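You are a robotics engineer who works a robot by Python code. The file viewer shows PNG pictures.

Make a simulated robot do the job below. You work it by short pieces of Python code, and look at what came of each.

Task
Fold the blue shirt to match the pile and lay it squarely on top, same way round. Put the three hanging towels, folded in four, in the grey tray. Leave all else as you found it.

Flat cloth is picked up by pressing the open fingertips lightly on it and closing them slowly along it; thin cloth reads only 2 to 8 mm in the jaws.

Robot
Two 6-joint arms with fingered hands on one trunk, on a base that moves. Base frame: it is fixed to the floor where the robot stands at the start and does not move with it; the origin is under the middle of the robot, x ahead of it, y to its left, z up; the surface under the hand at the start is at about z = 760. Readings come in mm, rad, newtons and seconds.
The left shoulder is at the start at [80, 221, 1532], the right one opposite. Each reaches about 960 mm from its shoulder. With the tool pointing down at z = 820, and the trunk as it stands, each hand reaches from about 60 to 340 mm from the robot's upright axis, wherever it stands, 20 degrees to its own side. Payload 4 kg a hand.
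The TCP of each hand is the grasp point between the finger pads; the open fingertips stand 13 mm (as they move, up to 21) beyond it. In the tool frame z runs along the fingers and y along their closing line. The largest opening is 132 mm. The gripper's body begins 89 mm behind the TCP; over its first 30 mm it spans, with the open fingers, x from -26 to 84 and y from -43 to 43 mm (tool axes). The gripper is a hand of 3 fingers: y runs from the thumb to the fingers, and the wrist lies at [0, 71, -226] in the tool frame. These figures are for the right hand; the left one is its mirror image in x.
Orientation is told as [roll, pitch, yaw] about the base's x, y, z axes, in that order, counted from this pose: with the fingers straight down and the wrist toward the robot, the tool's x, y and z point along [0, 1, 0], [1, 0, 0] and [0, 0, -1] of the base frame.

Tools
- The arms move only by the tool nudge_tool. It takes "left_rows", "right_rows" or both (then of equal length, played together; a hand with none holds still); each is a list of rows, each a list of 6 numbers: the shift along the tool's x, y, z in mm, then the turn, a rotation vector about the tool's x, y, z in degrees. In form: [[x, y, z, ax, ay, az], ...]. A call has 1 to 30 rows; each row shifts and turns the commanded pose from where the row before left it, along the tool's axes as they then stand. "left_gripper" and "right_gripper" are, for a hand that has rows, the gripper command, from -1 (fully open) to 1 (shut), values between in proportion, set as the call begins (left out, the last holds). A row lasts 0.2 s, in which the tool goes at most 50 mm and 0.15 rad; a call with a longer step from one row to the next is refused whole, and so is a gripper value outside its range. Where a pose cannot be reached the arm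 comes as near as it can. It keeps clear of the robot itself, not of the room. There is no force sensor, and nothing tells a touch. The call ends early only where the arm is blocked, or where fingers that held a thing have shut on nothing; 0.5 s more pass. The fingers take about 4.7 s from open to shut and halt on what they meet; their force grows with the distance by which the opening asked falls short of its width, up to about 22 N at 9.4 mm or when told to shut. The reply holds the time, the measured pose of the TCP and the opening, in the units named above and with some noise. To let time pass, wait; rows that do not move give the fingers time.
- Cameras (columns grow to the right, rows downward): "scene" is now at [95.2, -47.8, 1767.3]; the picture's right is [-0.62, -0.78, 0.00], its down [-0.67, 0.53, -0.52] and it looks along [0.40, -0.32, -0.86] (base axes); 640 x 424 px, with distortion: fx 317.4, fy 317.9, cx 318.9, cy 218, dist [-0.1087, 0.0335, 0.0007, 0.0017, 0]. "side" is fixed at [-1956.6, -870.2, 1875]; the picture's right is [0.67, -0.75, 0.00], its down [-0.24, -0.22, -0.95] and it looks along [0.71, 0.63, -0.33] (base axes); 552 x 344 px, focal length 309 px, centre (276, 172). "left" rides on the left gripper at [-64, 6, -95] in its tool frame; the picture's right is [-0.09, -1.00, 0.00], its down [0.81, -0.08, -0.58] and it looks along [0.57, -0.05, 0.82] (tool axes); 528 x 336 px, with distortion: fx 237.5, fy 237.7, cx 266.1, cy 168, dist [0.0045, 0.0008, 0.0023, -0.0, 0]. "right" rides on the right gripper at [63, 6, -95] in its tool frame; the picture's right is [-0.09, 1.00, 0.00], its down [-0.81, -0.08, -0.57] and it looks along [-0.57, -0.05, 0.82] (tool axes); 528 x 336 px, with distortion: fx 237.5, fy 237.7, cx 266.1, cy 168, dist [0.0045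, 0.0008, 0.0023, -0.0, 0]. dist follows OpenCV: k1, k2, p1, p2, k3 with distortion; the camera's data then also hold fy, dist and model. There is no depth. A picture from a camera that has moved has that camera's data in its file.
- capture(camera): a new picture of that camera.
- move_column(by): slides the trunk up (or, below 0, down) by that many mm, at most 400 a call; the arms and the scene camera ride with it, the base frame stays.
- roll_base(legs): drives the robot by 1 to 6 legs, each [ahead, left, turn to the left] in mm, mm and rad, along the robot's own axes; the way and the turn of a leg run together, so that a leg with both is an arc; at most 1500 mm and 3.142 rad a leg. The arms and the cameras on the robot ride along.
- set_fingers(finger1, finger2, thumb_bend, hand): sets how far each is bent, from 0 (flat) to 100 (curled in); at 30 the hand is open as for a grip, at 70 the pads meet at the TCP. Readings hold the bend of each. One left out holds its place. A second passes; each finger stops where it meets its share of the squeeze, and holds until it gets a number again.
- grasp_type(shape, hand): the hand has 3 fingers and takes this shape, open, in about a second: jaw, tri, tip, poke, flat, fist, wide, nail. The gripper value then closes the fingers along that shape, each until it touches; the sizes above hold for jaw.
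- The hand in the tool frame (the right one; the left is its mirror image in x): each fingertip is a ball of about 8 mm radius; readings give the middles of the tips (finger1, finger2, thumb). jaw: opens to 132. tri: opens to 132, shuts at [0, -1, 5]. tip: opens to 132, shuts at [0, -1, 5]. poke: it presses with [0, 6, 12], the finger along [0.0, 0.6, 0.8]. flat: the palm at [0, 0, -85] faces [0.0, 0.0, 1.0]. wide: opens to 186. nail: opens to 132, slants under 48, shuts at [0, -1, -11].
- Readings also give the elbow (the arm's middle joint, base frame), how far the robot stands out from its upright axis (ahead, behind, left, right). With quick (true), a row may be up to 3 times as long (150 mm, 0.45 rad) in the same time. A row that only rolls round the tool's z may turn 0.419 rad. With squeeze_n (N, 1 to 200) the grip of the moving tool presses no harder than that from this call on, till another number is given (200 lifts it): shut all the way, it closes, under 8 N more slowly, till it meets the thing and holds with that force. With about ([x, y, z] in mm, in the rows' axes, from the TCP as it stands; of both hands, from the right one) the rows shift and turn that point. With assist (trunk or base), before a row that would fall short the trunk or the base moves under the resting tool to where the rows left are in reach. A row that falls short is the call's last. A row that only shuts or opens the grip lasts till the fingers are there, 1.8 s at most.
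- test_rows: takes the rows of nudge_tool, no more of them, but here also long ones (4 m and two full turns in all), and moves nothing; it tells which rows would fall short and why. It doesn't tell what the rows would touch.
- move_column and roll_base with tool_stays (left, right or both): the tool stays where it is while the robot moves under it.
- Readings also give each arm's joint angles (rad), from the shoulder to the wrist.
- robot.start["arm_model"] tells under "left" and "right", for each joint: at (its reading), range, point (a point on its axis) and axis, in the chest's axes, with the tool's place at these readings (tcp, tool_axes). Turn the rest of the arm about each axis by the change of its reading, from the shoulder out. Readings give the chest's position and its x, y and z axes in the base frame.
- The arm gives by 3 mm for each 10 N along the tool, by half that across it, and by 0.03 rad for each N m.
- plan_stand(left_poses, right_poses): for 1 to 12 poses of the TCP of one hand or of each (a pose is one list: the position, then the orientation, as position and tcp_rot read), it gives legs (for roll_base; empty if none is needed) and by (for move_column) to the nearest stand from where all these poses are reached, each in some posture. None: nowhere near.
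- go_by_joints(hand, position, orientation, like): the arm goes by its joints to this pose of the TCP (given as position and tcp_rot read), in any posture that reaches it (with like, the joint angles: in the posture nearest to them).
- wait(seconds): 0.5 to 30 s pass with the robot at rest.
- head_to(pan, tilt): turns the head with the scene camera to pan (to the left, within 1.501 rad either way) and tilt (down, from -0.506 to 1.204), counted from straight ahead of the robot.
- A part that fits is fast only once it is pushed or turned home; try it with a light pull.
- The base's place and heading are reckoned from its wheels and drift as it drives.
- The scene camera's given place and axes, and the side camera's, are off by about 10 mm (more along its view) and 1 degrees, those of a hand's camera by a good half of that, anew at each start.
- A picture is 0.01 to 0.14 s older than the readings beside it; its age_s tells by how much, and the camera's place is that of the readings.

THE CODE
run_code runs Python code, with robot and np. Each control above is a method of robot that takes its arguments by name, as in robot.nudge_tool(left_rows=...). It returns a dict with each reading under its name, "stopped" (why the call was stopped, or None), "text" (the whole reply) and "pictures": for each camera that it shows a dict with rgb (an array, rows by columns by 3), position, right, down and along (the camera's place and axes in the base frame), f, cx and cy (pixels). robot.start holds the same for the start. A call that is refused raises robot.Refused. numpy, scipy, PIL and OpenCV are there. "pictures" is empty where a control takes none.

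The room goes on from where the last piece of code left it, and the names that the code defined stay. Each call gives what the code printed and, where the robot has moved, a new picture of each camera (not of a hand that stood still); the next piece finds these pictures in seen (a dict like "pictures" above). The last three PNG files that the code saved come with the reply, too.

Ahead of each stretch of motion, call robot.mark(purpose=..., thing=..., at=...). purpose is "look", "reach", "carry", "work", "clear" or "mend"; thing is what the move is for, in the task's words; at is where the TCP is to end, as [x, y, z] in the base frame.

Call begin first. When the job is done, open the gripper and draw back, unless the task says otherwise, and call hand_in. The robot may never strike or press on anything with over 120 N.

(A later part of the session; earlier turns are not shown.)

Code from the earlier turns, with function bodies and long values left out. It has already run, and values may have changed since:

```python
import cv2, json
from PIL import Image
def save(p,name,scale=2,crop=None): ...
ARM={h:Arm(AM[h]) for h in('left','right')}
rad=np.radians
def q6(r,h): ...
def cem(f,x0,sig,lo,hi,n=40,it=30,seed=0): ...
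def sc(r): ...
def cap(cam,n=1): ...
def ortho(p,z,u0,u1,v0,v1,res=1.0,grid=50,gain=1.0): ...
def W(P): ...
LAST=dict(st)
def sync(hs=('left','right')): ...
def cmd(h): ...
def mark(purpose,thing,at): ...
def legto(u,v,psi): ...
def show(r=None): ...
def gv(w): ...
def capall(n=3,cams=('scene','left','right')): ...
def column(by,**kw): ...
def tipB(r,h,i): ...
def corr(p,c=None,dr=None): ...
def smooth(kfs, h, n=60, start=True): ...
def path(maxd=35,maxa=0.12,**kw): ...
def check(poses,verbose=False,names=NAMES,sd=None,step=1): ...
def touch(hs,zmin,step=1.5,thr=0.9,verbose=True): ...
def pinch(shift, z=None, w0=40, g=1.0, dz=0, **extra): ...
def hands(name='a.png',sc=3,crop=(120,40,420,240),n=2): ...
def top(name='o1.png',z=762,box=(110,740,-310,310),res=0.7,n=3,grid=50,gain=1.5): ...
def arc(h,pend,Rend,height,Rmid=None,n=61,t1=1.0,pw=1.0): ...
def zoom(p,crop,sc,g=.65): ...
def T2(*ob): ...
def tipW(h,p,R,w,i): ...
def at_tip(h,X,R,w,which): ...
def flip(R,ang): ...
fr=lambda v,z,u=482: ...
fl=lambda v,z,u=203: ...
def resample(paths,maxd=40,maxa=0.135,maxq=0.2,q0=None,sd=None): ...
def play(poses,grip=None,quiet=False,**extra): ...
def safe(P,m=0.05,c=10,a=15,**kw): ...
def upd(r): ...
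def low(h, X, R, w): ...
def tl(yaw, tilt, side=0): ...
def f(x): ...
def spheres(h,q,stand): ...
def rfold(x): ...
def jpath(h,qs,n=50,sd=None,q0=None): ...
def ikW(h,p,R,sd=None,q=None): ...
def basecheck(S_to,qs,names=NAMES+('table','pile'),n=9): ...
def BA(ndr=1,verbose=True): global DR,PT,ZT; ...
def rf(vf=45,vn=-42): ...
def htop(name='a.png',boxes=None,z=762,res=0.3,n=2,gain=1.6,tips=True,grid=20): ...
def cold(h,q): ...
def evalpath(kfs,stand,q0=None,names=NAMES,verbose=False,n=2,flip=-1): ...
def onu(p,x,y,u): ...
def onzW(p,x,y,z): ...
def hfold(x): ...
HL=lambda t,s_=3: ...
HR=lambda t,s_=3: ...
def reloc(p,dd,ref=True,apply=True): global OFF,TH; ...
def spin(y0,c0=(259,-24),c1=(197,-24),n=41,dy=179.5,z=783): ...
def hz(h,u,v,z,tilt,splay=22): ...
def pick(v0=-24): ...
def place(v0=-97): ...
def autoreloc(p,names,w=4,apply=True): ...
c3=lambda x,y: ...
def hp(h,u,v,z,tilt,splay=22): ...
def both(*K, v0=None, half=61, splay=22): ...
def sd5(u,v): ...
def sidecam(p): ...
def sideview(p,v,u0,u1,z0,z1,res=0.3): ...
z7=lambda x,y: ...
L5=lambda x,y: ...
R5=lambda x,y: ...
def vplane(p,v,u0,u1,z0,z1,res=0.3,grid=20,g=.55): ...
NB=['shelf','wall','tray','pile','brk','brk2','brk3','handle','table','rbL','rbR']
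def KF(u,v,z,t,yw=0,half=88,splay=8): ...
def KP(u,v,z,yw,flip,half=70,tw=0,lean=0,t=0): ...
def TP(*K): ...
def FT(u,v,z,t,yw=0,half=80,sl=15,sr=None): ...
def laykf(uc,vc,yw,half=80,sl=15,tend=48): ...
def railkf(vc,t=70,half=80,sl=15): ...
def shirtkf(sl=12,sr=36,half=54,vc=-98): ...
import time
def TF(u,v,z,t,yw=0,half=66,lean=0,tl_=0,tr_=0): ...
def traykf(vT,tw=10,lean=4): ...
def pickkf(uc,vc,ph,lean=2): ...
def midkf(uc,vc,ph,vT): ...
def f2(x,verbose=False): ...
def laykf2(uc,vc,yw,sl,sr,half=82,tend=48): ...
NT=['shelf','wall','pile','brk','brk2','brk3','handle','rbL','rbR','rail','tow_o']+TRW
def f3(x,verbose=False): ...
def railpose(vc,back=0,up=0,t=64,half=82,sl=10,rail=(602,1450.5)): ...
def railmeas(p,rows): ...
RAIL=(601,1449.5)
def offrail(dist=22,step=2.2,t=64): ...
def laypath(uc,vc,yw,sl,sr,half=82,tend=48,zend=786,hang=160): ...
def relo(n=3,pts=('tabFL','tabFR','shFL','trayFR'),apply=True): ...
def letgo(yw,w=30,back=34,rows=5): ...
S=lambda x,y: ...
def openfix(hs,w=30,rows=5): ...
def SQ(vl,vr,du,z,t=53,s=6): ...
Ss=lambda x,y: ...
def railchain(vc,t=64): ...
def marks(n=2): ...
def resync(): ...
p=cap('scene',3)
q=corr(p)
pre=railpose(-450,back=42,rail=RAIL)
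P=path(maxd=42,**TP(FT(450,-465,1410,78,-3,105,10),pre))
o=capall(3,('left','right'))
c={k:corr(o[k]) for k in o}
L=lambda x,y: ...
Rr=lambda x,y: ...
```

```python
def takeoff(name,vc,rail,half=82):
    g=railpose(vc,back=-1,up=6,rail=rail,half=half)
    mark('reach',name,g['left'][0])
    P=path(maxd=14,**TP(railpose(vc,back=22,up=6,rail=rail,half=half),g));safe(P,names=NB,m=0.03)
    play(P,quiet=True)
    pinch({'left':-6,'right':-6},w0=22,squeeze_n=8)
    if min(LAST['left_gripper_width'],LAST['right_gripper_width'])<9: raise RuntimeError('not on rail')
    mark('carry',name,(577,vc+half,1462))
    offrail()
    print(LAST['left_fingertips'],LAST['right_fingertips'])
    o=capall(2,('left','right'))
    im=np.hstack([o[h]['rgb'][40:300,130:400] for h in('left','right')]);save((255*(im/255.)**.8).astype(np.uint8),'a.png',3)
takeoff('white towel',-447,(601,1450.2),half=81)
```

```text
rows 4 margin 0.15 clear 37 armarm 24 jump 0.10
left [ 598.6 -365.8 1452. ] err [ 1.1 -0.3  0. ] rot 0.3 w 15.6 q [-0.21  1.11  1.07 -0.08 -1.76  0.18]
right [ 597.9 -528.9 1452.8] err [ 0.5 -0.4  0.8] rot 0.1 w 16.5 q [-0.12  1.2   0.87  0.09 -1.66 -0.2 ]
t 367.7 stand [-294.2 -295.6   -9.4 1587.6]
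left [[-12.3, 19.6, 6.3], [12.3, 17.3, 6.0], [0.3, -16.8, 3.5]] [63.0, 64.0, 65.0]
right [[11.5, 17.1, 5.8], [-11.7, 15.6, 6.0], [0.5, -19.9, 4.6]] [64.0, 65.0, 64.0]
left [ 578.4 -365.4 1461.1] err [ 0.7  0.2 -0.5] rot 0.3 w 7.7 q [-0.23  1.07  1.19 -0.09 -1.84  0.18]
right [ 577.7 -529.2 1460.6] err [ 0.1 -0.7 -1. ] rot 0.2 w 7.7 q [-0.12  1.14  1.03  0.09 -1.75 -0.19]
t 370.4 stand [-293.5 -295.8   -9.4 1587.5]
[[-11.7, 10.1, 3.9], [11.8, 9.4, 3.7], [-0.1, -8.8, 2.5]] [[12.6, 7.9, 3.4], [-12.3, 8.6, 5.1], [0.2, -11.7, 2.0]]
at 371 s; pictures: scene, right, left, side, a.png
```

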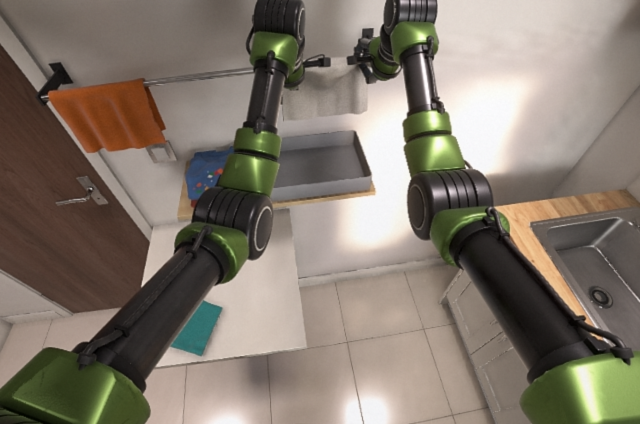

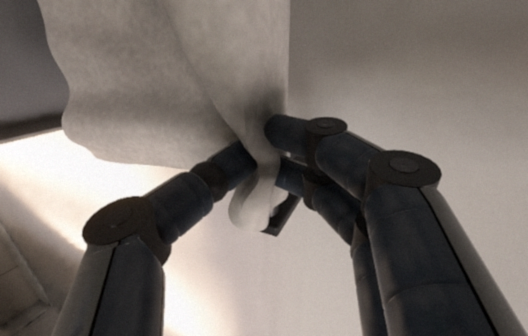

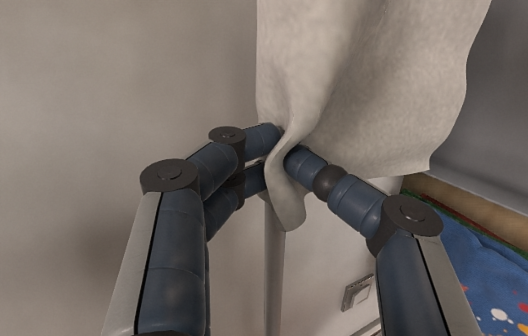

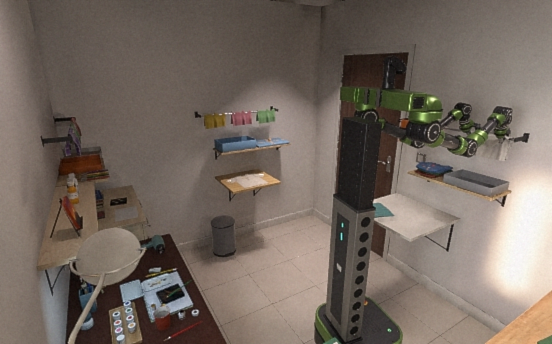

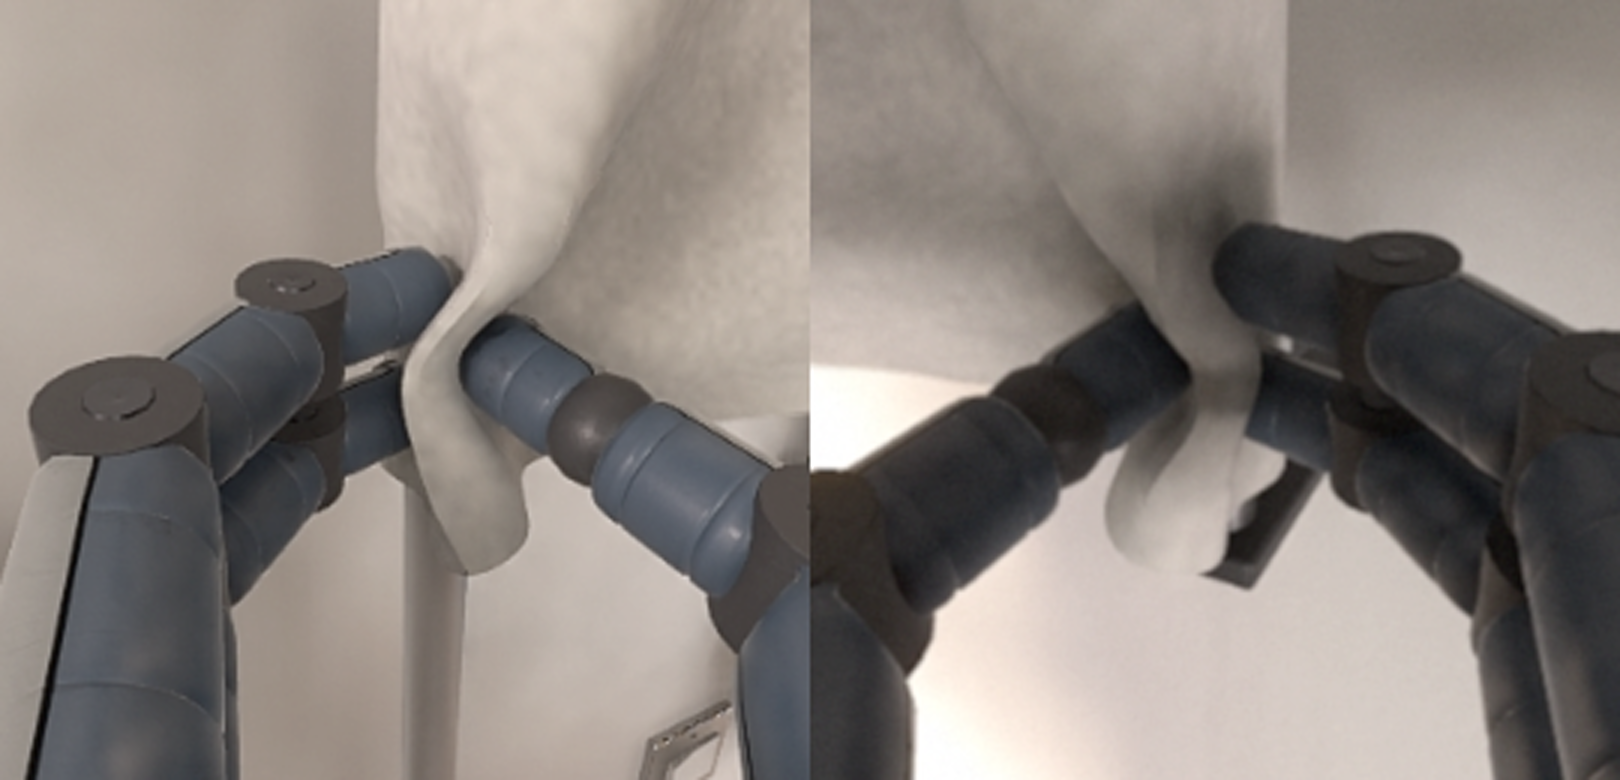

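```python
TEAL=np.array([[405,226],[306,-21],[146,48],[245,276]],float)
def rect(uc,vc,yw,a=92,b=121):
    d=np.array([np.cos(rad(yw)),np.sin(rad(yw))]);n=np.array([-d[1],d[0]]);C=np.array([uc,vc]);return np.array([C+a*d+b*n,C+a*d-b*n,C-a*d-b*n,C-a*d+b*n])
def sep(A,Bq):
    best_=-1e9
    for Q in(A,Bq):
        for i in range(4):
            e=Q[(i+1)%4]-Q[i];n=np.array([e[1],-e[0]])/np.linalg.norm(e);a=A@n;b=Bq@n;best_=max(best_,a.min()-b.max(),b.min()-a.max())
    return best_
def f4(x,verbose=False):
    su,sv,ps,cz,uc,vc,ph,sl,sr=x;S_=(su,sv,ps,cz)
    Rr_=rect(uc,vc,ph-90);g=min(sep(Rr_,TEAL)-12,Rr_[:,1].min()+300,Rr_[:,0].min()-140)
    if g<0 and not verbose: return -300+g
    a=evalpath(laykf2(uc,vc,ph-90,sl,sr,tend=44),S_,names=NB,n=1,verbose=verbose);a=(a[0],a[1]+20,a[2],0)
    b=evalpath(pickkf(uc,vc,ph)+[TF(330,-290,1150,12,ph*.6,66,4,5,5)]+traykf(-440),S_,names=NT,n=1,verbose=verbose);b=(b[0],b[1]+20,b[2]+15,0)
    e=evalpath(pickkf(277,132,68)+[TF(330,-100,1100,12,45,66,4,5,5)]+traykf(-372)[:2],S_,names=NT,n=1,verbose=verbose);e=(e[0],e[1]+20,e[2]+15,0)
    v=[sc(a),sc(b),sc(e)]
    if verbose: print(g,v)
    return min(v)+.1*sum(v)
t0=time.time()
x,bf=cem(f4,[-100,-80,-5,1490,355,-150,55,20,30],[25,40,12,25,15,10,10,8,8],[-300,-400,-60,1350,270,-180,25,0,0],[-65,50,40,1588,400,140,90,40,40],n=36,it=22)
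print(x.round(1),bf,time.time()-t0);f4(x,True);X4=x
```

```text
[ -99.7 -137.     4.9 1503.4  347.2 -129.1   43.6   19.4   28.3] 16.972350136237534 31.931937217712402
l [ 472 -141  965] [-0.3  0.2  1.4  0.4 -1.4 -1. ] m0.60 shelf 12 | r [ 353 -254  965] [-0.6 -0.4  2.  -0.3 -1.4  1. ] m0.56 shelf 127 | aa 77
l [351 -15 788] [-0.1 -0.   1.3  0.1 -1.3 -1.1] m0.74 table 13 | r [ 233 -128  788] [-1.  -0.2  1.5 -0.1 -1.3  1.4] m0.71 table 13 | aa 58
l [302 -81 775] [-0.7  0.   1.3 -0.7 -1.2 -1.5] m0.78 shelf 171 | r [ 393 -177  775] [-0.2  0.   1.2  0.5 -0.7  2.4] m0.55 shelf 90 | aa 35
l [302 -81 910] [-0.8 -0.1  1.8 -0.8 -1.5 -1.7] m0.46 shelf 142 | r [ 393 -177  910] [-0.2 -0.1  1.8  0.4 -1.   2.6] m0.41 shelf 50 | aa 34
l [ 301 -231 1150] [-1.1  0.3  2.  -1.  -1.9 -2.1] m0.09 pile 137 | r [ 359 -349 1150] [ 0.3 -0.   2.4  0.6 -1.7  2.7] m0.12 trF 98 | aa 40
l [ 440 -374 1295] [-1.1  0.7  1.6 -0.9 -1.5 -2.3] m0.52 trF 160 | r [ 440 -506 1295] [ 0.7  0.3  2.4  0.7 -1.6  2.8] m0.17 trF 159 | aa 34
l [ 660 -374 1235] [-0.8  1.2  0.5 -1.  -0.9 -1.9] m0.15 rail 36 | r [ 660 -506 1235] [ 0.4  0.6  1.7  0.5 -1.2  2.7] m0.33 rail 37 | aa 42
l [ 570 -374 1114] [-0.9  0.8  0.9 -0.9 -1.  -1.9] m0.55 trF 2 | r [ 570 -506 1114] [ 0.5  0.3  1.8  0.6 -1.1  2.5] m0.47 trF 2 | aa 43
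l [216 157 775] [-0.1 -0.3  1.6 -0.7 -1.1 -1.7] m0.33 shelf 247 | r [338 107 775] [-0.8  0.6  0.5  0.6 -0.4  2.4] m0.15 shelf 112 | aa 38
l [216 157 910] [-0.1 -0.4  2.1 -0.7 -1.4 -1.8] m0.36 shelf 242 | r [338 107 910] [-0.8  0.3  1.3  0.3 -0.9  2.7] m0.29 shelf 76 | aa 31
l [ 283  -53 1100] [-0.8 -0.   2.2 -1.  -1.9 -2. ] m0.08 pile 155 | r [ 377 -147 1100] [-0.2 -0.   2.2  0.5 -1.4  2.7] m0.27 pile 43 | aa 41
l [ 440 -306 1295] [-1.   0.6  1.8 -0.9 -1.5 -2.4] m0.49 trF 160 | r [ 440 -438 1295] [ 0.5  0.3  2.5  0.5 -1.6  2.9] m0.08 trF 159 | aa 33
l [ 660 -306 1235] [-0.7  1.   0.9 -0.8 -1.  -2.2] m0.62 rail 36 | r [ 660 -438 1235] [ 0.3  0.5  1.7  0.4 -1.2  2.8] m0.22 rail 37 | aa 36
2.7326407679505564 [np.float64(48.90137400359959), np.float64(10.41717567178771), np.float64(10.036813789726185)]
at 371 s; pictures: none, as the robot has not moved
```

```python
def chain2(uc,vc,ph,S_,vT,mid,verbose=False):
    a=evalpath(pickkf(uc,vc,ph),S_,names=NT,n=1,verbose=verbose)
    if a[0]<-5: return a
    b=evalpath([mid]+traykf(vT),(*S_[:3],1588),q0=evalpath.Q,names=NT,n=1,verbose=verbose)
    return (min(a[0],b[0]),min(a[1],b[1])+25,min(a[2],b[2])+15,0)
def f4(x,verbose=False):
    su,sv,ps,cz,uc,vc,ph,sl,sr=x;S_=(su,sv,ps,cz)
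    Rr_=rect(uc,vc,ph-90);g=min(sep(Rr_,TEAL)-14,Rr_[:,1].min()+298,Rr_[:,0].min()-140)
    if g<0 and not verbose: return -300+g
    a=evalpath(laykf2(uc,vc,ph-90,sl,sr,tend=44),S_,names=NB,n=1,verbose=verbose);a=(a[0],a[1]+20,a[2],0)
    b=chain2(uc,vc,ph,S_,-440,TF(340,-290,1150,12,ph*.6,66,4,5,5),verbose)
    e=chain2(277,132,68,S_,-372,TF(330,-100,1100,12,45,66,4,5,5),verbose)
    v=[sc(a),sc(b),sc(e)]
    if verbose: print(g,v)
    return min(v)+.1*sum(v)
x,bf=cem(f4,[-90,-90,0,1480,347,-130,45,20,28],[20,30,10,25,12,10,8,8,8],[-300,-400,-60,1350,270,-180,25,0,0],[-75,50,40,1588,400,140,90,40,40],n=36,it=22)
print(x.round(1),bf);f4(x,True);X4=x
```

```text
[ -95.8 -133.8   -0.5 1470.   351.9 -125.8   42.7   15.7   28.9] 32.08041573281852
l [ 477 -140  965] [-0.2  0.1  1.6  0.3 -1.5 -0.9] m0.51 shelf 14 | r [ 356 -251  965] [-0.6 -0.3  2.1 -0.3 -1.5  0.9] m0.50 shelf 124 | aa 71
l [358 -11 788] [-0.  -0.1  1.5  0.1 -1.4 -1.1] m0.63 table 13 | r [ 237 -123  788] [-1.  -0.2  1.6 -0.1 -1.4  1.4] m0.62 table 13 | aa 54
l [307 -77 775] [-0.6 -0.1  1.5 -0.7 -1.3 -1.6] m0.70 shelf 167 | r [ 397 -174  775] [-0.3  0.1  1.3  0.4 -0.8  2.5] m0.47 shelf 88 | aa 36
l [307 -77 910] [-0.7 -0.1  1.9 -0.8 -1.6 -1.8] m0.39 shelf 137 | r [ 397 -174  910] [-0.3 -0.   1.8  0.4 -1.1  2.7] m0.34 shelf 48 | aa 32
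l [ 311 -230 1150] [-1.   0.2  1.9 -0.9 -1.8 -1.9] m0.21 pile 126 | r [ 369 -350 1150] [ 0.2 -0.1  2.2  0.6 -1.4  2.5] m0.33 trF 89 | aa 33
l [ 440 -374 1295] [-1.   0.6  1.6 -1.  -1.4 -2.2] m0.58 trF 160 | r [ 440 -506 1295] [ 0.5  0.2  2.3  0.7 -1.4  2.7] m0.28 trF 159 | aa 37
l [ 660 -374 1235] [-0.7  1.   0.5 -1.  -0.9 -1.8] m0.21 rail 36 | r [ 660 -506 1235] [ 0.3  0.5  1.5  0.6 -1.   2.6] m0.45 rail 37 | aa 45
l [ 570 -374 1114] [-0.8  0.8  0.8 -1.1 -0.9 -1.7] m0.42 trF 2 | r [ 570 -506 1114] [ 0.4  0.2  1.6  0.7 -0.9  2.4] m0.63 trF 2 | aa 49
l [216 157 775] [ 0.  -0.4  1.8 -0.7 -1.1 -1.7] m0.20 shelf 249 | r [338 107 775] [-0.9  0.5  0.7  0.4 -0.6  2.5] m0.34 shelf 110 | aa 35
l [216 157 910] [-0.  -0.5  2.2 -0.7 -1.4 -1.9] m0.28 shelf 242 | r [338 107 910] [-0.9  0.3  1.3  0.3 -1.   2.7] m0.28 shelf 76 | aa 30
l [ 283  -53 1100] [-0.8 -0.2  2.1 -0.9 -1.8 -1.8] m0.19 pile 155 | r [ 377 -147 1100] [-0.3 -0.1  2.   0.5 -1.2  2.6] m0.40 pile 43 | aa 47
l [ 440 -306 1295] [-0.9  0.5  1.8 -0.9 -1.4 -2.3] m0.57 trF 160 | r [ 440 -438 1295] [ 0.4  0.1  2.4  0.5 -1.4  2.8] m0.19 trF 159 | aa 35
l [ 660 -306 1235] [-0.6  0.8  1.  -0.8 -0.9 -2.1] m0.64 rail 36 | r [ 660 -438 1235] [ 0.2  0.5  1.6  0.5 -0.9  2.7] m0.31 rail 37 | aa 39
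l [ 570 -306 1114] [-0.7  0.6  1.1 -0.9 -0.9 -1.9] m0.76 trF 2 | r [ 570 -438 1114] [ 0.2  0.2  1.7  0.6 -0.8  2.5] m0.47 trF 2 | aa 43
2.1351050364479534 [np.float64(46.157622556663654), np.float64(24.62260255103043), np.float64(22.729448383681014)]
at 371 s; pictures: none, as the robot has not moved
```

```python
S2=(-96,-134,-0.5,1470)
K=TP(FT(520,-447,1472,75,0,81,10),FT(400,-447,1450,86,0,81,10),FT(270,-445,1300,80,-12,81,13,16),FT(185,-440,1130,72,-32,81,15,22))
mark('carry','white towel',(358,-11,790))
P=path(maxd=36,**K);safe(P,names=NB+['rail','tow_o'],m=0.03)
play(P,grip={'left':1,'right':1},squeeze_n=200)
print(LAST['left_fingertips'],LAST['right_fingertips'])
if basecheck((*S2[:3],1588),{h:q6(LAST,h) for h in ARM},names=NB)>30:
    upd(robot.roll_base(legs=[legto(*S2[:3])]));sync();show()
    column(-118)
    p=marks()
```

```text
rows 18 margin 0.18 clear 52 armarm 25 jump 0.19
left [ 228.3 -371.9 1130. ] err [ 0.4 -0.6  0. ] rot 0.4 w 6.6 q [-0.3  -0.17  2.01  0.2  -1.32 -0.35]
right [ 142.7 -509.9 1127.8] err [ 0.6 -1.2 -2.2] rot 0.3 w 7.0 q [-0.4  -0.45  2.22 -0.22 -1.25  0.41]
t 375.9 stand [-298.8 -294.8   -9.4 1587.5]
[[-12.3, 9.2, 3.5], [12.0, 7.5, 4.3], [0.1, -7.1, 1.0]] [[12.9, 7.2, 3.5], [-12.0, 7.0, 4.9], [-0.2, -8.9, 1.2]]
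[([-299, -295, -9], 'shelf', 247), ([-272, -277, -8], 'shelf', 220), ([-245, -258, -7], 'shelf', 194), ([-219, -239, -6], 'pile', 167), ([-194, -219, -5], 'pile', 132), ([-168, -199, -4], 'pile', 101), ([-143, -178, -3], 'pile', 76), ([-119, -157, -2], 'pile', 51), ([-94, -135, 0], 'pile', 27)]
at 376 s; pictures: scene, right, left, side
```

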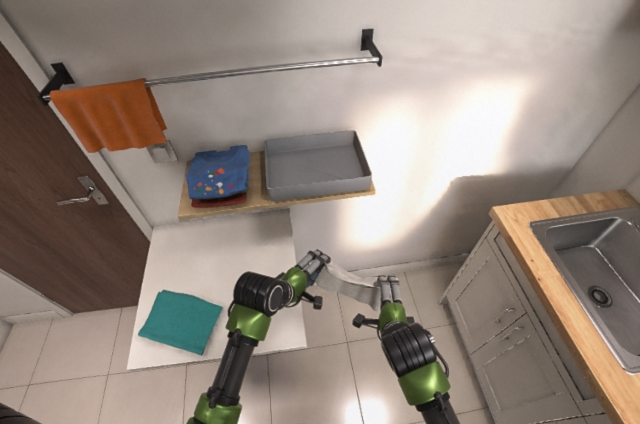

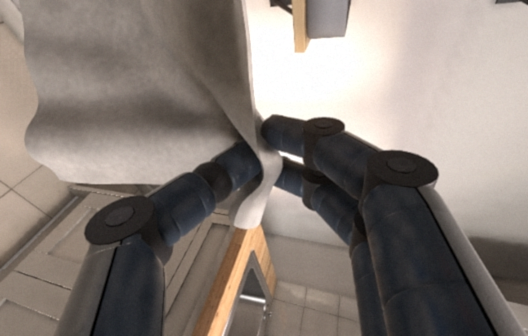

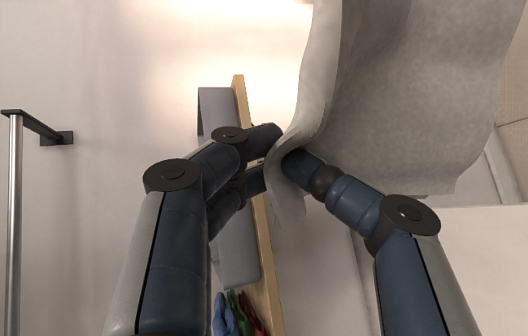

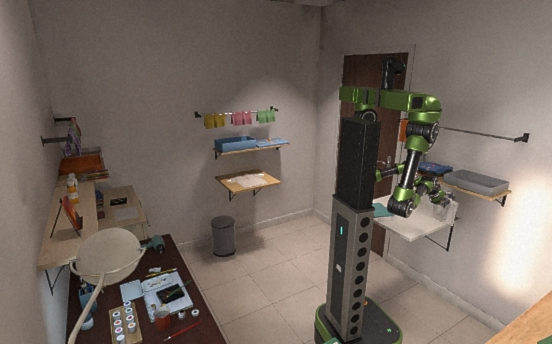

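```python
column(-118)
if basecheck((*S2[:3],1470),{h:q6(LAST,h) for h in ARM},names=NB)>30:
    upd(robot.roll_base(legs=[legto(*S2[:3])]));sync();show()
    p=marks()
```

```text
left [ 228.2 -372.  1012.9] err [0. 0. 0.] rot 0.0 w 6.6 q [-0.3  -0.17  2.02  0.2  -1.32 -0.35]
right [ 143.3 -509.3 1010.9] err [0. 0. 0.] rot 0.0 w 7.0 q [-0.4  -0.44  2.22 -0.22 -1.26  0.42]
t 379.5 stand [-298.8 -294.8   -9.4 1469.8]
[([-299, -295, -9], 'table', 223), ([-272, -277, -8], 'shelf', 209), ([-245, -258, -7], 'shelf', 182), ([-219, -239, -6], 'shelf', 155), ([-194, -219, -5], 'shelf', 129), ([-168, -199, -4], 'shelf', 104), ([-143, -178, -3], 'shelf', 80), ([-119, -157, -2], 'shelf', 56), ([-94, -135, 0], 'shelf', 33)]
left [ 442.3 -127.1 1011.8] err [0. 0. 0.] rot 0.0 w 6.6 q [-0.3  -0.17  2.01  0.2  -1.32 -0.35]
right [ 379.9 -276.  1009.7] err [0. 0. 0.] rot 0.0 w 7.0 q [-0.4  -0.44  2.22 -0.22 -1.26  0.42]
t 382.1 stand [ -90.1 -132.3   -0.3 1469.7]
at 382 s; pictures: scene, right, left, side, s.png
```

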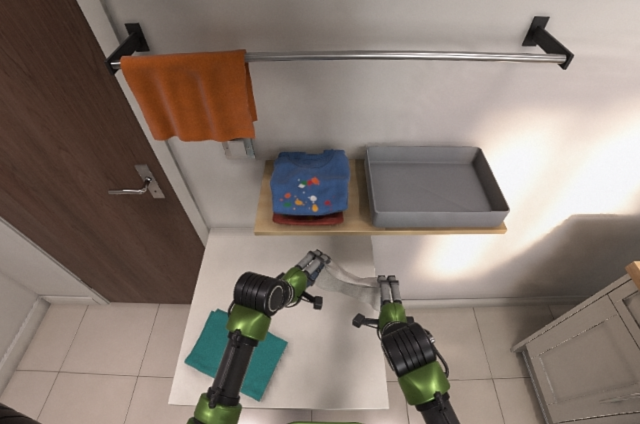

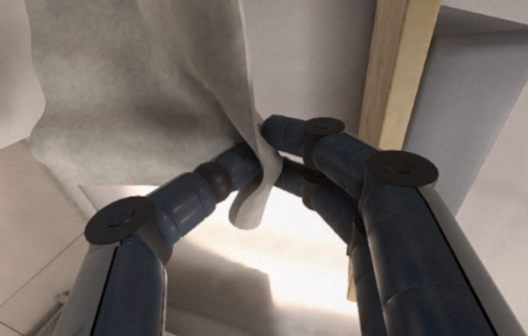

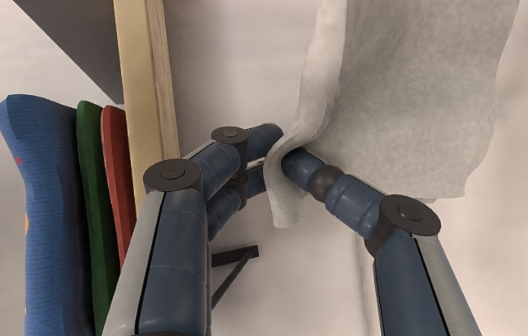

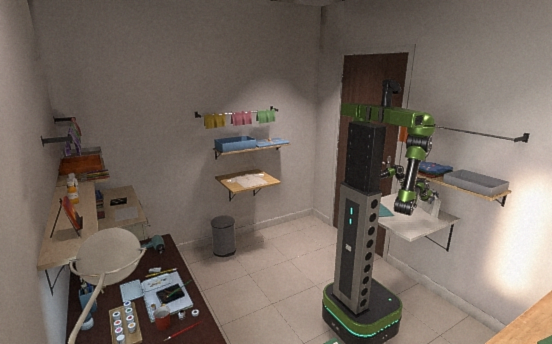

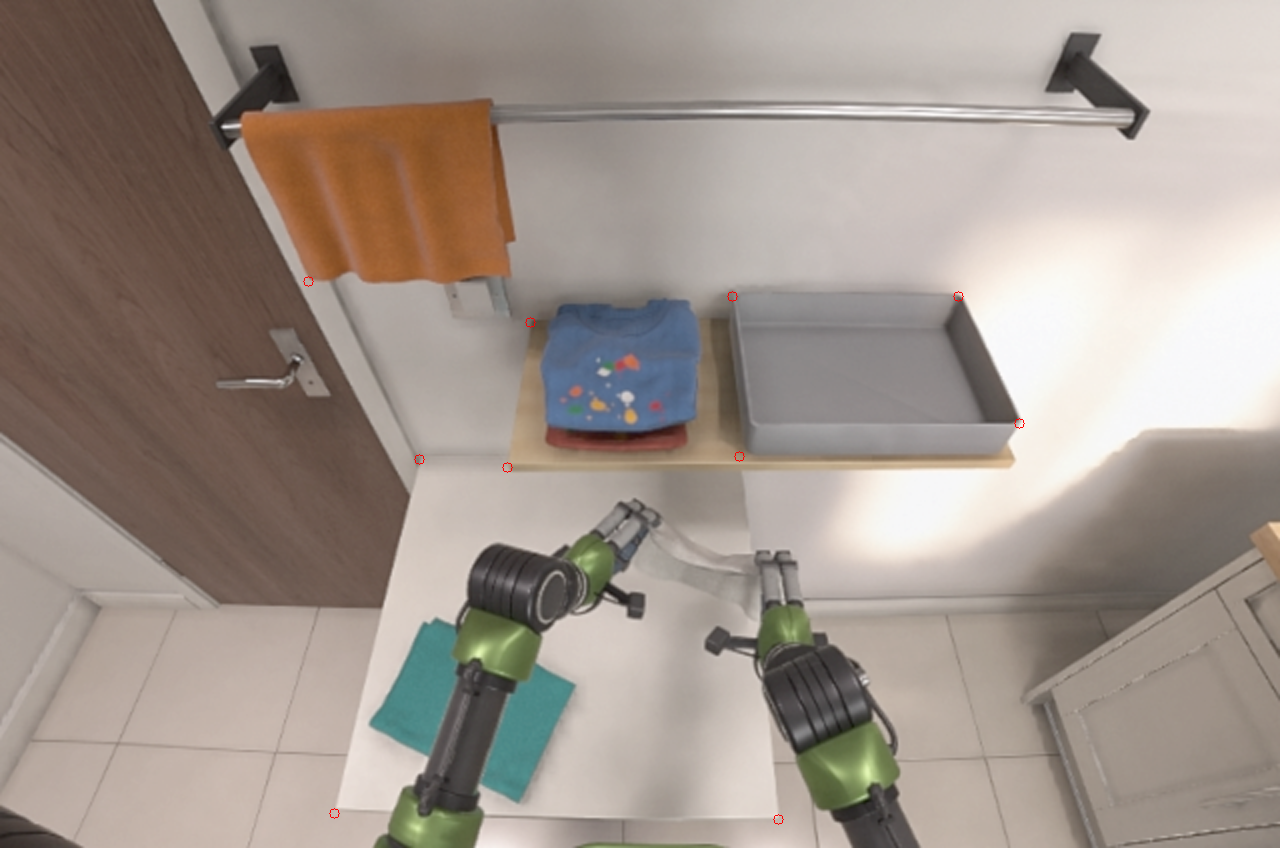

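```python
p=cap('scene',3);p['cam']='scene'
reloc(p,{'tabFL':(167.3,404.5),'tabFR':(389,408),'shFL':(255,232),'tabBL':(210,227.5)})
sync();show()
K=laypath(354,-126,-47,16,28,half=81,tend=43,zend=791,hang=165)
K[0]=FT(425,-200,965,70,-43,81,16,26)
P=path(maxd=28,**TP(*K));safe(P,names=NB,c=3,verbose=True,step=3)
play(P)
o=capall(2,('scene',));c={k:corr(o[k]) for k in o}
Image.fromarray(ortho(c['scene'],765,110,530,-330,300,0.5,50,1.1)).save('o1.png')
```

```text
shift [ 5.9 -0.7] turn -0.31 res [-0.1 -0.3  1.1  0.2  2.4  1.1 -3.4 -1.1]
left [ 437.5 -126.  1011.8] err [0. 0. 0.] rot 0.0 w 6.6 q [-0.3  -0.17  2.01  0.2  -1.32 -0.35]
right [ 375.9 -275.3 1009.7] err [0. 0. 0.] rot 0.0 w 7.0 q [-0.4  -0.44  2.22 -0.22 -1.26  0.42]
t 382.1 stand [ -94.8 -134.1   -0.  1469.7]
l [ 457 -133  998] [-0.2 -0.1  1.9  0.3 -1.3 -0.5] m0.67 shelf 24 | r [ 375 -270  997] [-0.5 -0.4  2.2 -0.3 -1.3  0.6] m0.40 shelf 101 | aa 60
l [ 479 -140  947] [-0.2  0.1  1.6  0.4 -1.4 -0.9] m0.63 shelf 26 | r [ 365 -254  947] [-0.6 -0.3  2.  -0.4 -1.4  1. ] m0.58 shelf 128 | aa 67
l [ 452 -113  884] [-0.2  0.1  1.5  0.3 -1.4 -1. ] m0.62 shelf 36 | r [ 332 -222  884] [-0.7 -0.3  1.9 -0.3 -1.4  1.1] m0.59 table 98 | aa 64
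l [408 -66 837] [-0.1 -0.   1.5  0.2 -1.4 -1. ] m0.62 table 56 | r [ 290 -176  837] [-0.9 -0.2  1.7 -0.2 -1.4  1.2] m0.59 table 56 | aa 59
l [364 -18 791] [-0.  -0.1  1.5  0.  -1.4 -1.1] m0.61 table 17 | r [ 246 -129  791] [-1.  -0.2  1.6 -0.  -1.4  1.3] m0.60 table 17 | aa 50
rows 13 margin 0.40 clear 17 armarm 50 jump 0.38
left [363.5 -18.2 791.5] err [-0.6 -0.1  0.5] rot 0.1 w 6.4 q [-0.04 -0.1   1.52  0.04 -1.4  -1.07]
right [ 245.1 -129.   791.3] err [-0.6 -0.4  0.3] rot 0.2 w 7.3 q [-1.01 -0.16  1.58 -0.05 -1.41  1.35]
t 389.1 stand [ -95.9 -134.7   -0.  1469.7]
at 389 s; pictures: scene, right, left, side, o1.png
```

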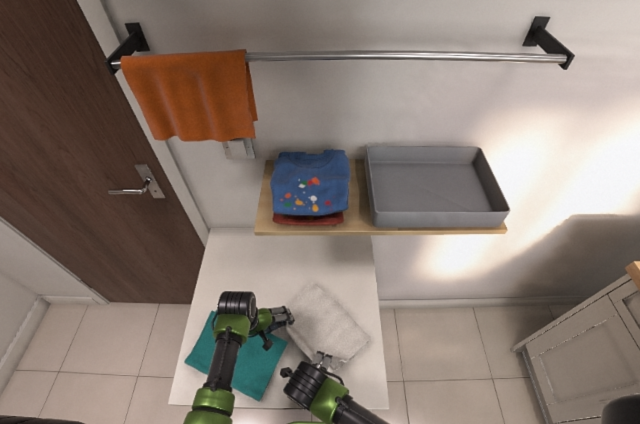

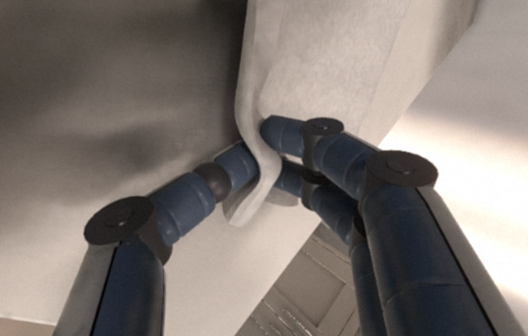

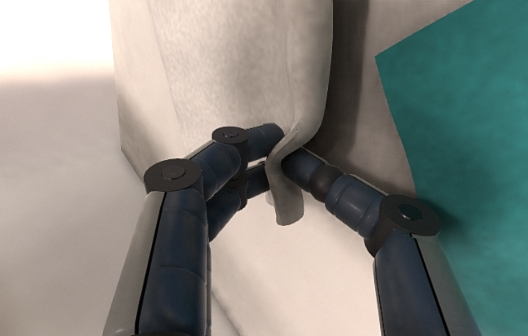

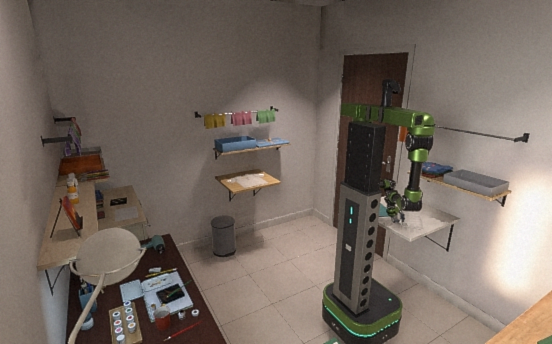

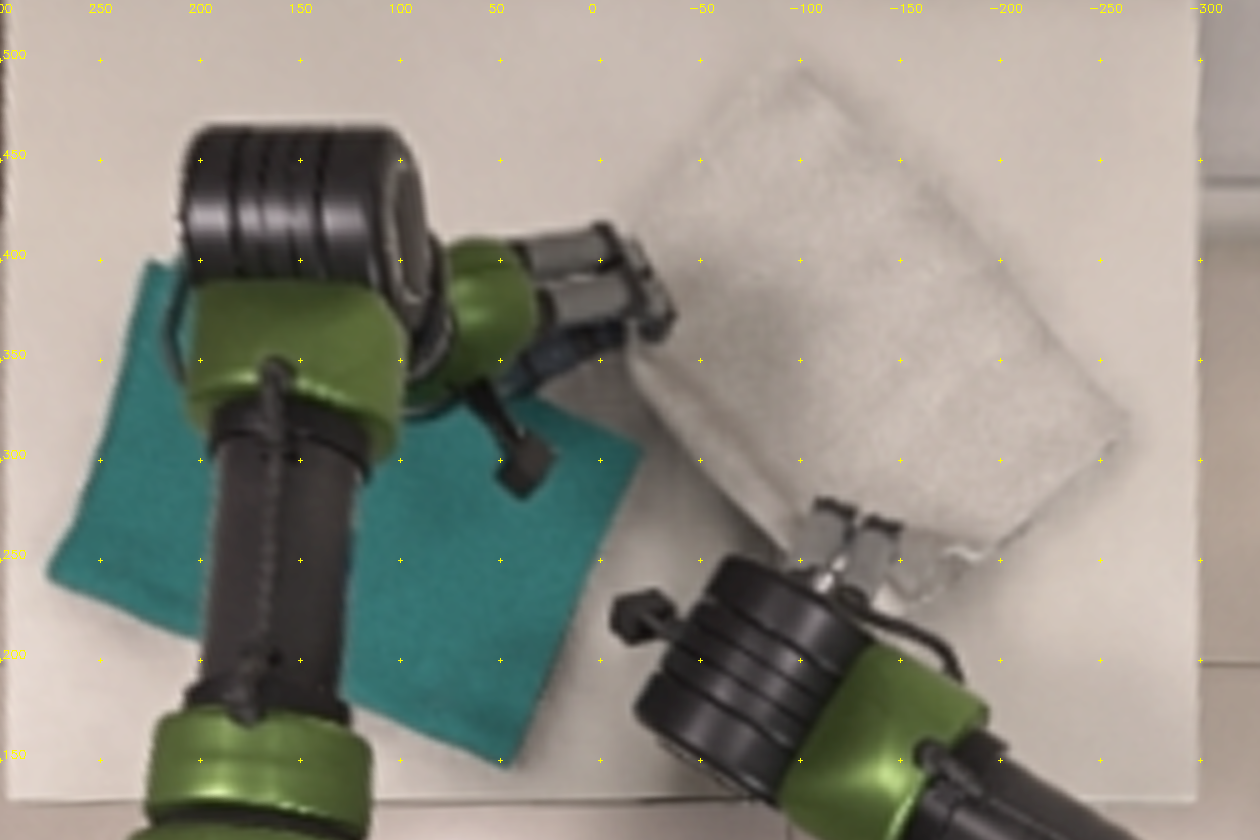

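```python
mark('clear','white towel',cmd('left')[0]+np.array([-23,25,3]))
K=letgo(-47)
for h in K: K[h][1]=(K[h][1][0]+np.array([0,0,3]),K[h][1][1])
P=path(maxd=12,**K);play(P,quiet=True)
hov=TF(354,-126,850,0,43,66,2)
mark('reach','white towel',hov['left'][0])
mid=dict(left=(np.array([325,-5,850.]),tl(-92,24)),right=(np.array([280,-150,865.]),tl(-65,24)))
P=path(maxd=35,maxa=.14,**TP(mid,hov));safe(P,names=NB,c=3,verbose=True,step=3)
```

```text
l [341  -1 813] [-0.  -0.1  1.6 -0.  -1.5 -1.2] m0.52 table 41 | r [ 234 -115  817] [-1.  -0.1  1.6  0.  -1.5  1.5] m0.51 table 45 | aa 38
l [332  -2 841] [-0.1 -0.1  1.7 -0.2 -1.6 -1.3] m0.37 table 76 | r [ 256 -137  854] [-0.8 -0.1  1.7  0.2 -1.6  1.7] m0.40 table 89 | aa 52
l [324  -6 850] [-0.2 -0.1  1.7 -0.3 -1.7 -1.5] m0.33 table 90 | r [ 285 -152  865] [-0.6 -0.   1.7  0.3 -1.6  1.9] m0.41 table 105 | aa 35
l [319 -20 850] [-0.3 -0.1  1.8 -0.4 -1.6 -1.6] m0.40 table 95 | r [ 315 -161  864] [-0.5 -0.   1.7  0.3 -1.4  2.1] m0.59 pile 106 | aa 18
l [314 -46 850] [-0.5 -0.1  1.8 -0.6 -1.5 -1.7] m0.47 table 99 | r [ 354 -169  860] [-0.4 -0.   1.7  0.4 -1.2  2.4] m0.65 shelf 83 | aa 19
l [309 -78 850] [-0.7 -0.1  1.7 -0.7 -1.5 -1.7] m0.53 table 97 | r [ 399 -174  850] [-0.3  0.   1.6  0.4 -1.   2.6] m0.37 shelf 54 | aa 34
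rows 16 margin 0.33 clear 41 armarm 18 jump 0.28
at 392 s; pictures: scene, right, left, side
```

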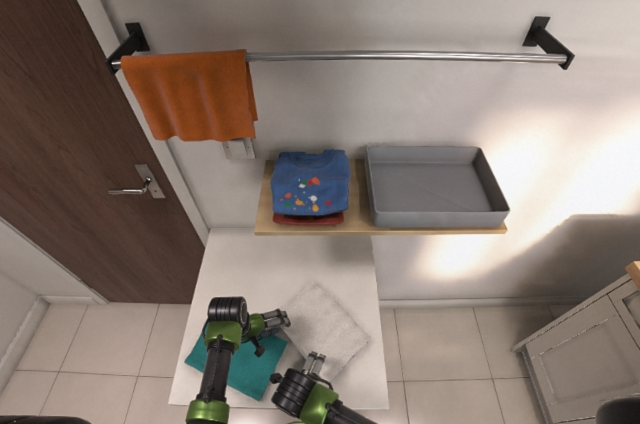

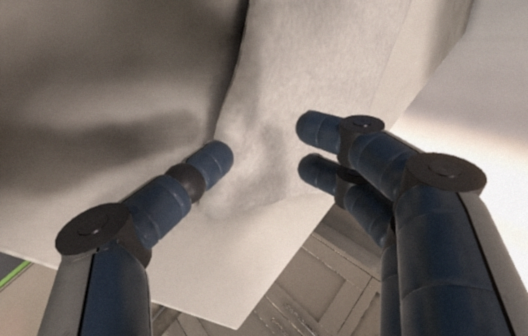

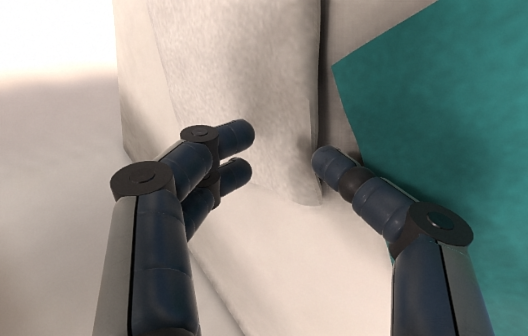

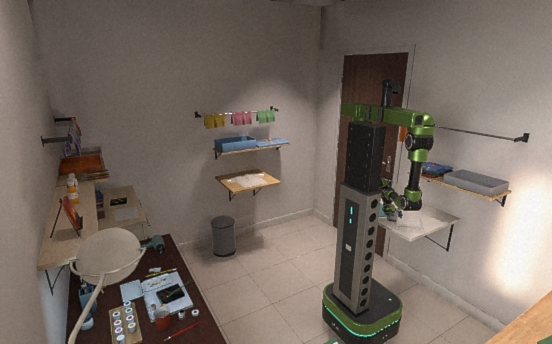

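```python
o=capall(5,('scene',));c={k:corr(o[k]) for k in o}
im=ortho(c['scene'],768,170,530,-310,70,0.4,50,1.0).astype(float)
im2=ortho(c['scene'],768,170,530,-310,70,0.4,5000,1.0).astype(float)
e=np.clip((im-150)*3.2+100,0,255).astype(np.uint8)
Image.fromarray(e).save('o1.png')
```

```text
at 392 s; pictures: o1.png
```

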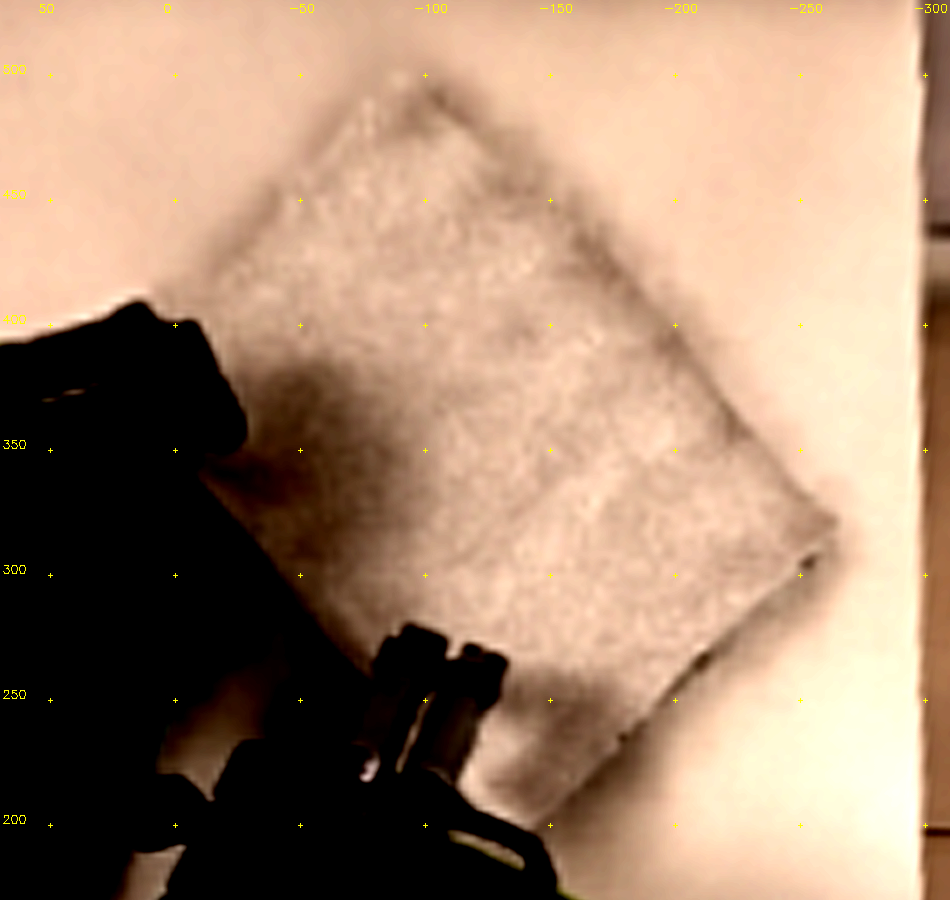

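```python
hov=TF(348,-118,830,0,44,61,3)
mid=dict(left=(np.array([325,0,850.]),tl(-92,24)),right=(np.array([280,-152,865.]),tl(-65,24)))
P=path(maxd=35,maxa=.14,**TP(mid,hov));safe(P,names=NB,c=3,a=12)
play(P,grip={'left':gv(46),'right':gv(46)});sync()
def hview(box,z=768,res=0.45,n=3,enh=True):
    o=capall(n,('left','right'));ims=[]
    for h in('left','right'):
        im=ortho(corr(o[h]),z,*box,res,50,1.0)
        if enh:
            m=np.median(im[im.sum(2)>150]);im=np.clip((im.astype(float)-m)*2.2+150,0,255).astype(np.uint8)
        else: im=(255*(im/255.)**.7).astype(np.uint8)
        for hh in('left','right'):
            for i in range(3):
                t=W(tipB(LAST,hh,i));cv2.circle(im,(int((box[3]-t[1])/res),int((box[1]-t[0])/res)),int(8/res),(255,0,0),1)
        ims.append(im)
    Image.fromarray(np.hstack(ims)).save('a.png');return o
o=hview((170,530,-310,70))
```

```text
rows 16 margin 0.32 clear 42 armarm 19 jump 0.10
left [305.2 -74.8 830.2] err [-0.5 -0.7  0.2] rot 0.3 w 45.1 q [-0.65 -0.13  1.71 -0.69 -1.44 -1.65]
right [ 389.4 -162.6  830.1] err [-1.  -0.7  0.1] rot 0.4 w 46.2 q [-0.36  0.02  1.54  0.37 -0.96  2.62]
t 395.5 stand [ -95.2 -135.1   -0.  1469.7]
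at 395 s; pictures: scene, right, left, side, a.png
```

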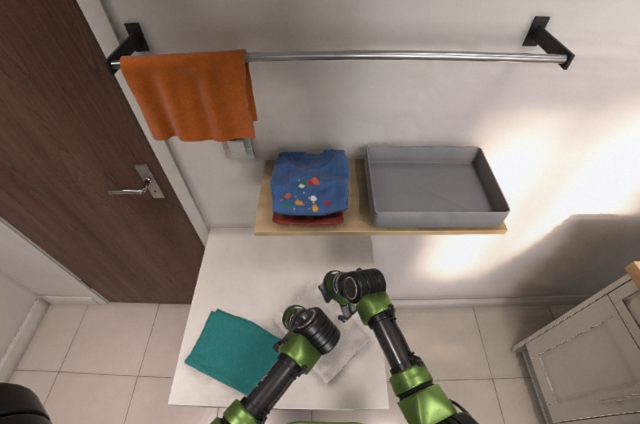

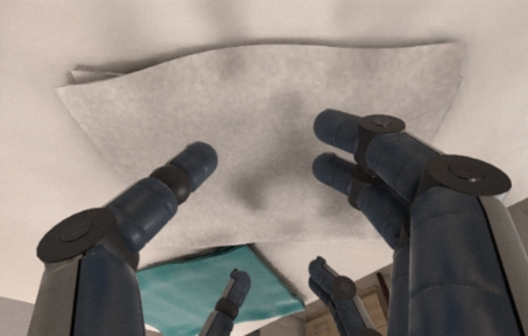

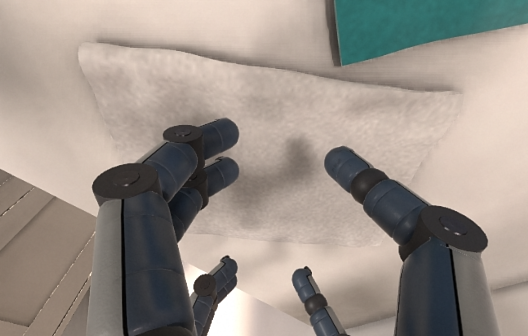

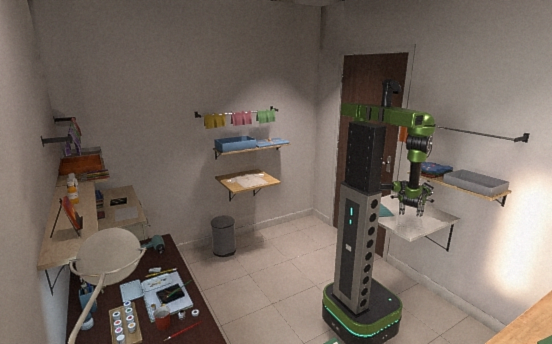

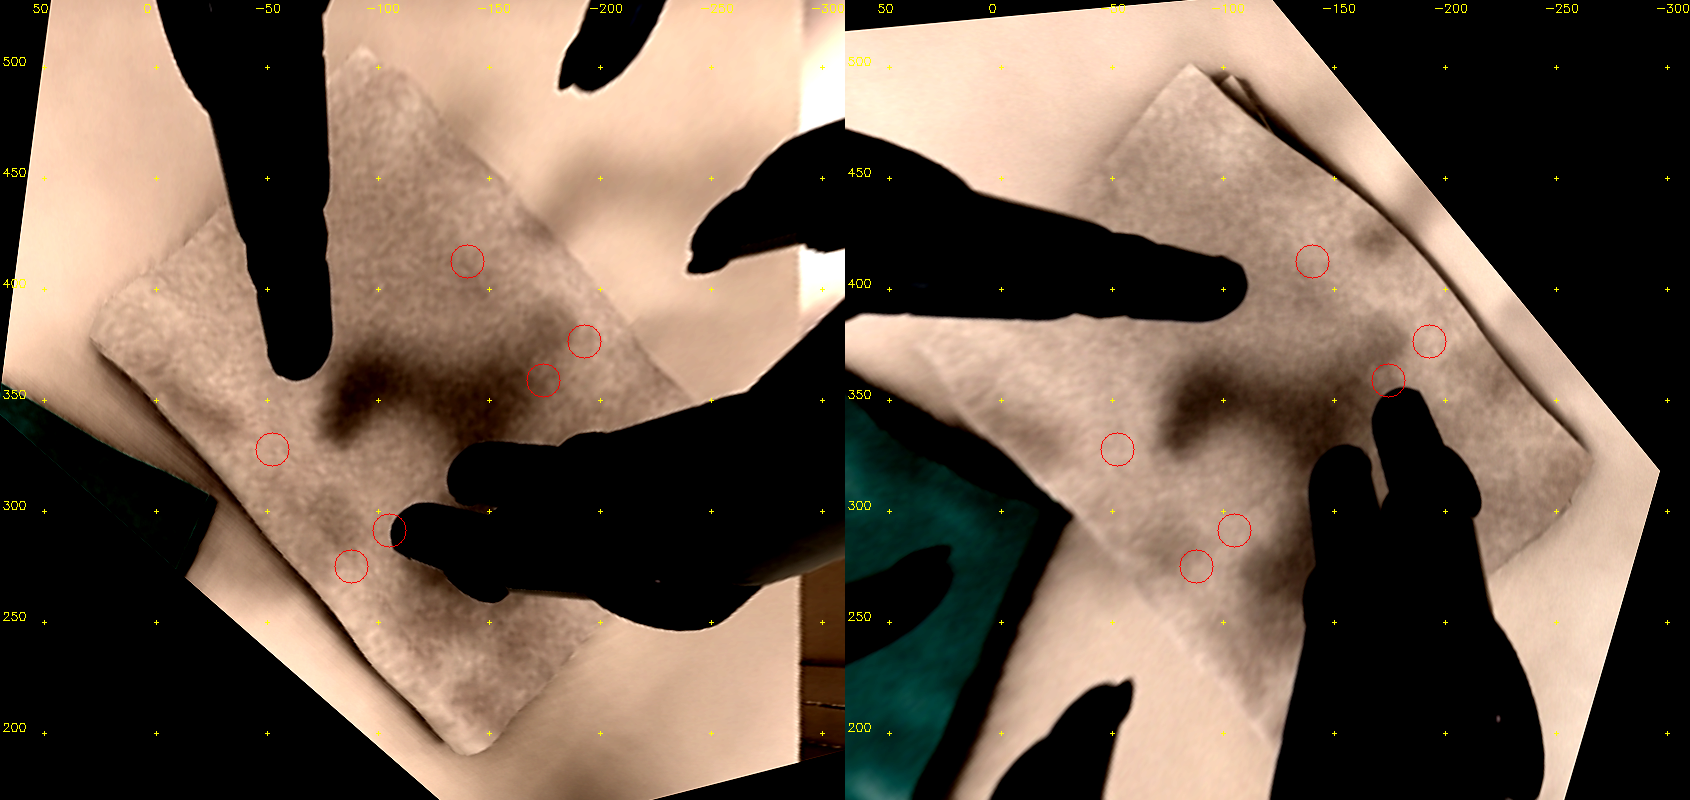

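```python
def pick2(name,uc,vc,ph,z=777.0,half=61,w0=46):
    g=TF(uc,vc,z,0,ph,half,3);mark('reach',name,g['left'][0])
    P=path(maxd=16,**TP(TF(uc,vc,z+12,0,ph,half,3)));P2=[TF(uc,vc,z+5,0,ph,half,3),g]
    for h in P: P[h]+= [k[h] for k in P2]
    safe(P,names=NT,a=12);play(P)
    print(LAST['left_fingertips'],LAST['right_fingertips'])
pick2('white towel',346.5,-119,46.5)
o=capall(2,('left','right'))
im=np.hstack([o[h]['rgb'] for h in('left','right')]);save((255*(im/255.)**.9).astype(np.uint8),'a.png',1.8)
```

```text
rows 5 margin 0.42 clear 71 armarm 33 jump 0.06
left [301.7 -77.2 779.4] err [-0.5 -0.2  2.4] rot 0.2 w 45.5 q [-0.66 -0.1   1.53 -0.71 -1.36 -1.51]
right [ 390.9 -160.7  779. ] err [0.1 0.3 2. ] rot 0.6 w 46.2 q [-0.36  0.06  1.35  0.44 -0.82  2.51]
t 397.0 stand [ -96.5 -135.1   -0.  1469.9]
[[-11.8, 31.0, 4.9], [11.8, 30.2, 5.0], [-0.1, -31.6, 4.0]] [[12.7, 30.7, 5.4], [-12.5, 30.4, 5.0], [0.4, -31.9, 4.7]]
at 397 s; pictures: scene, right, left, side, a.png
```

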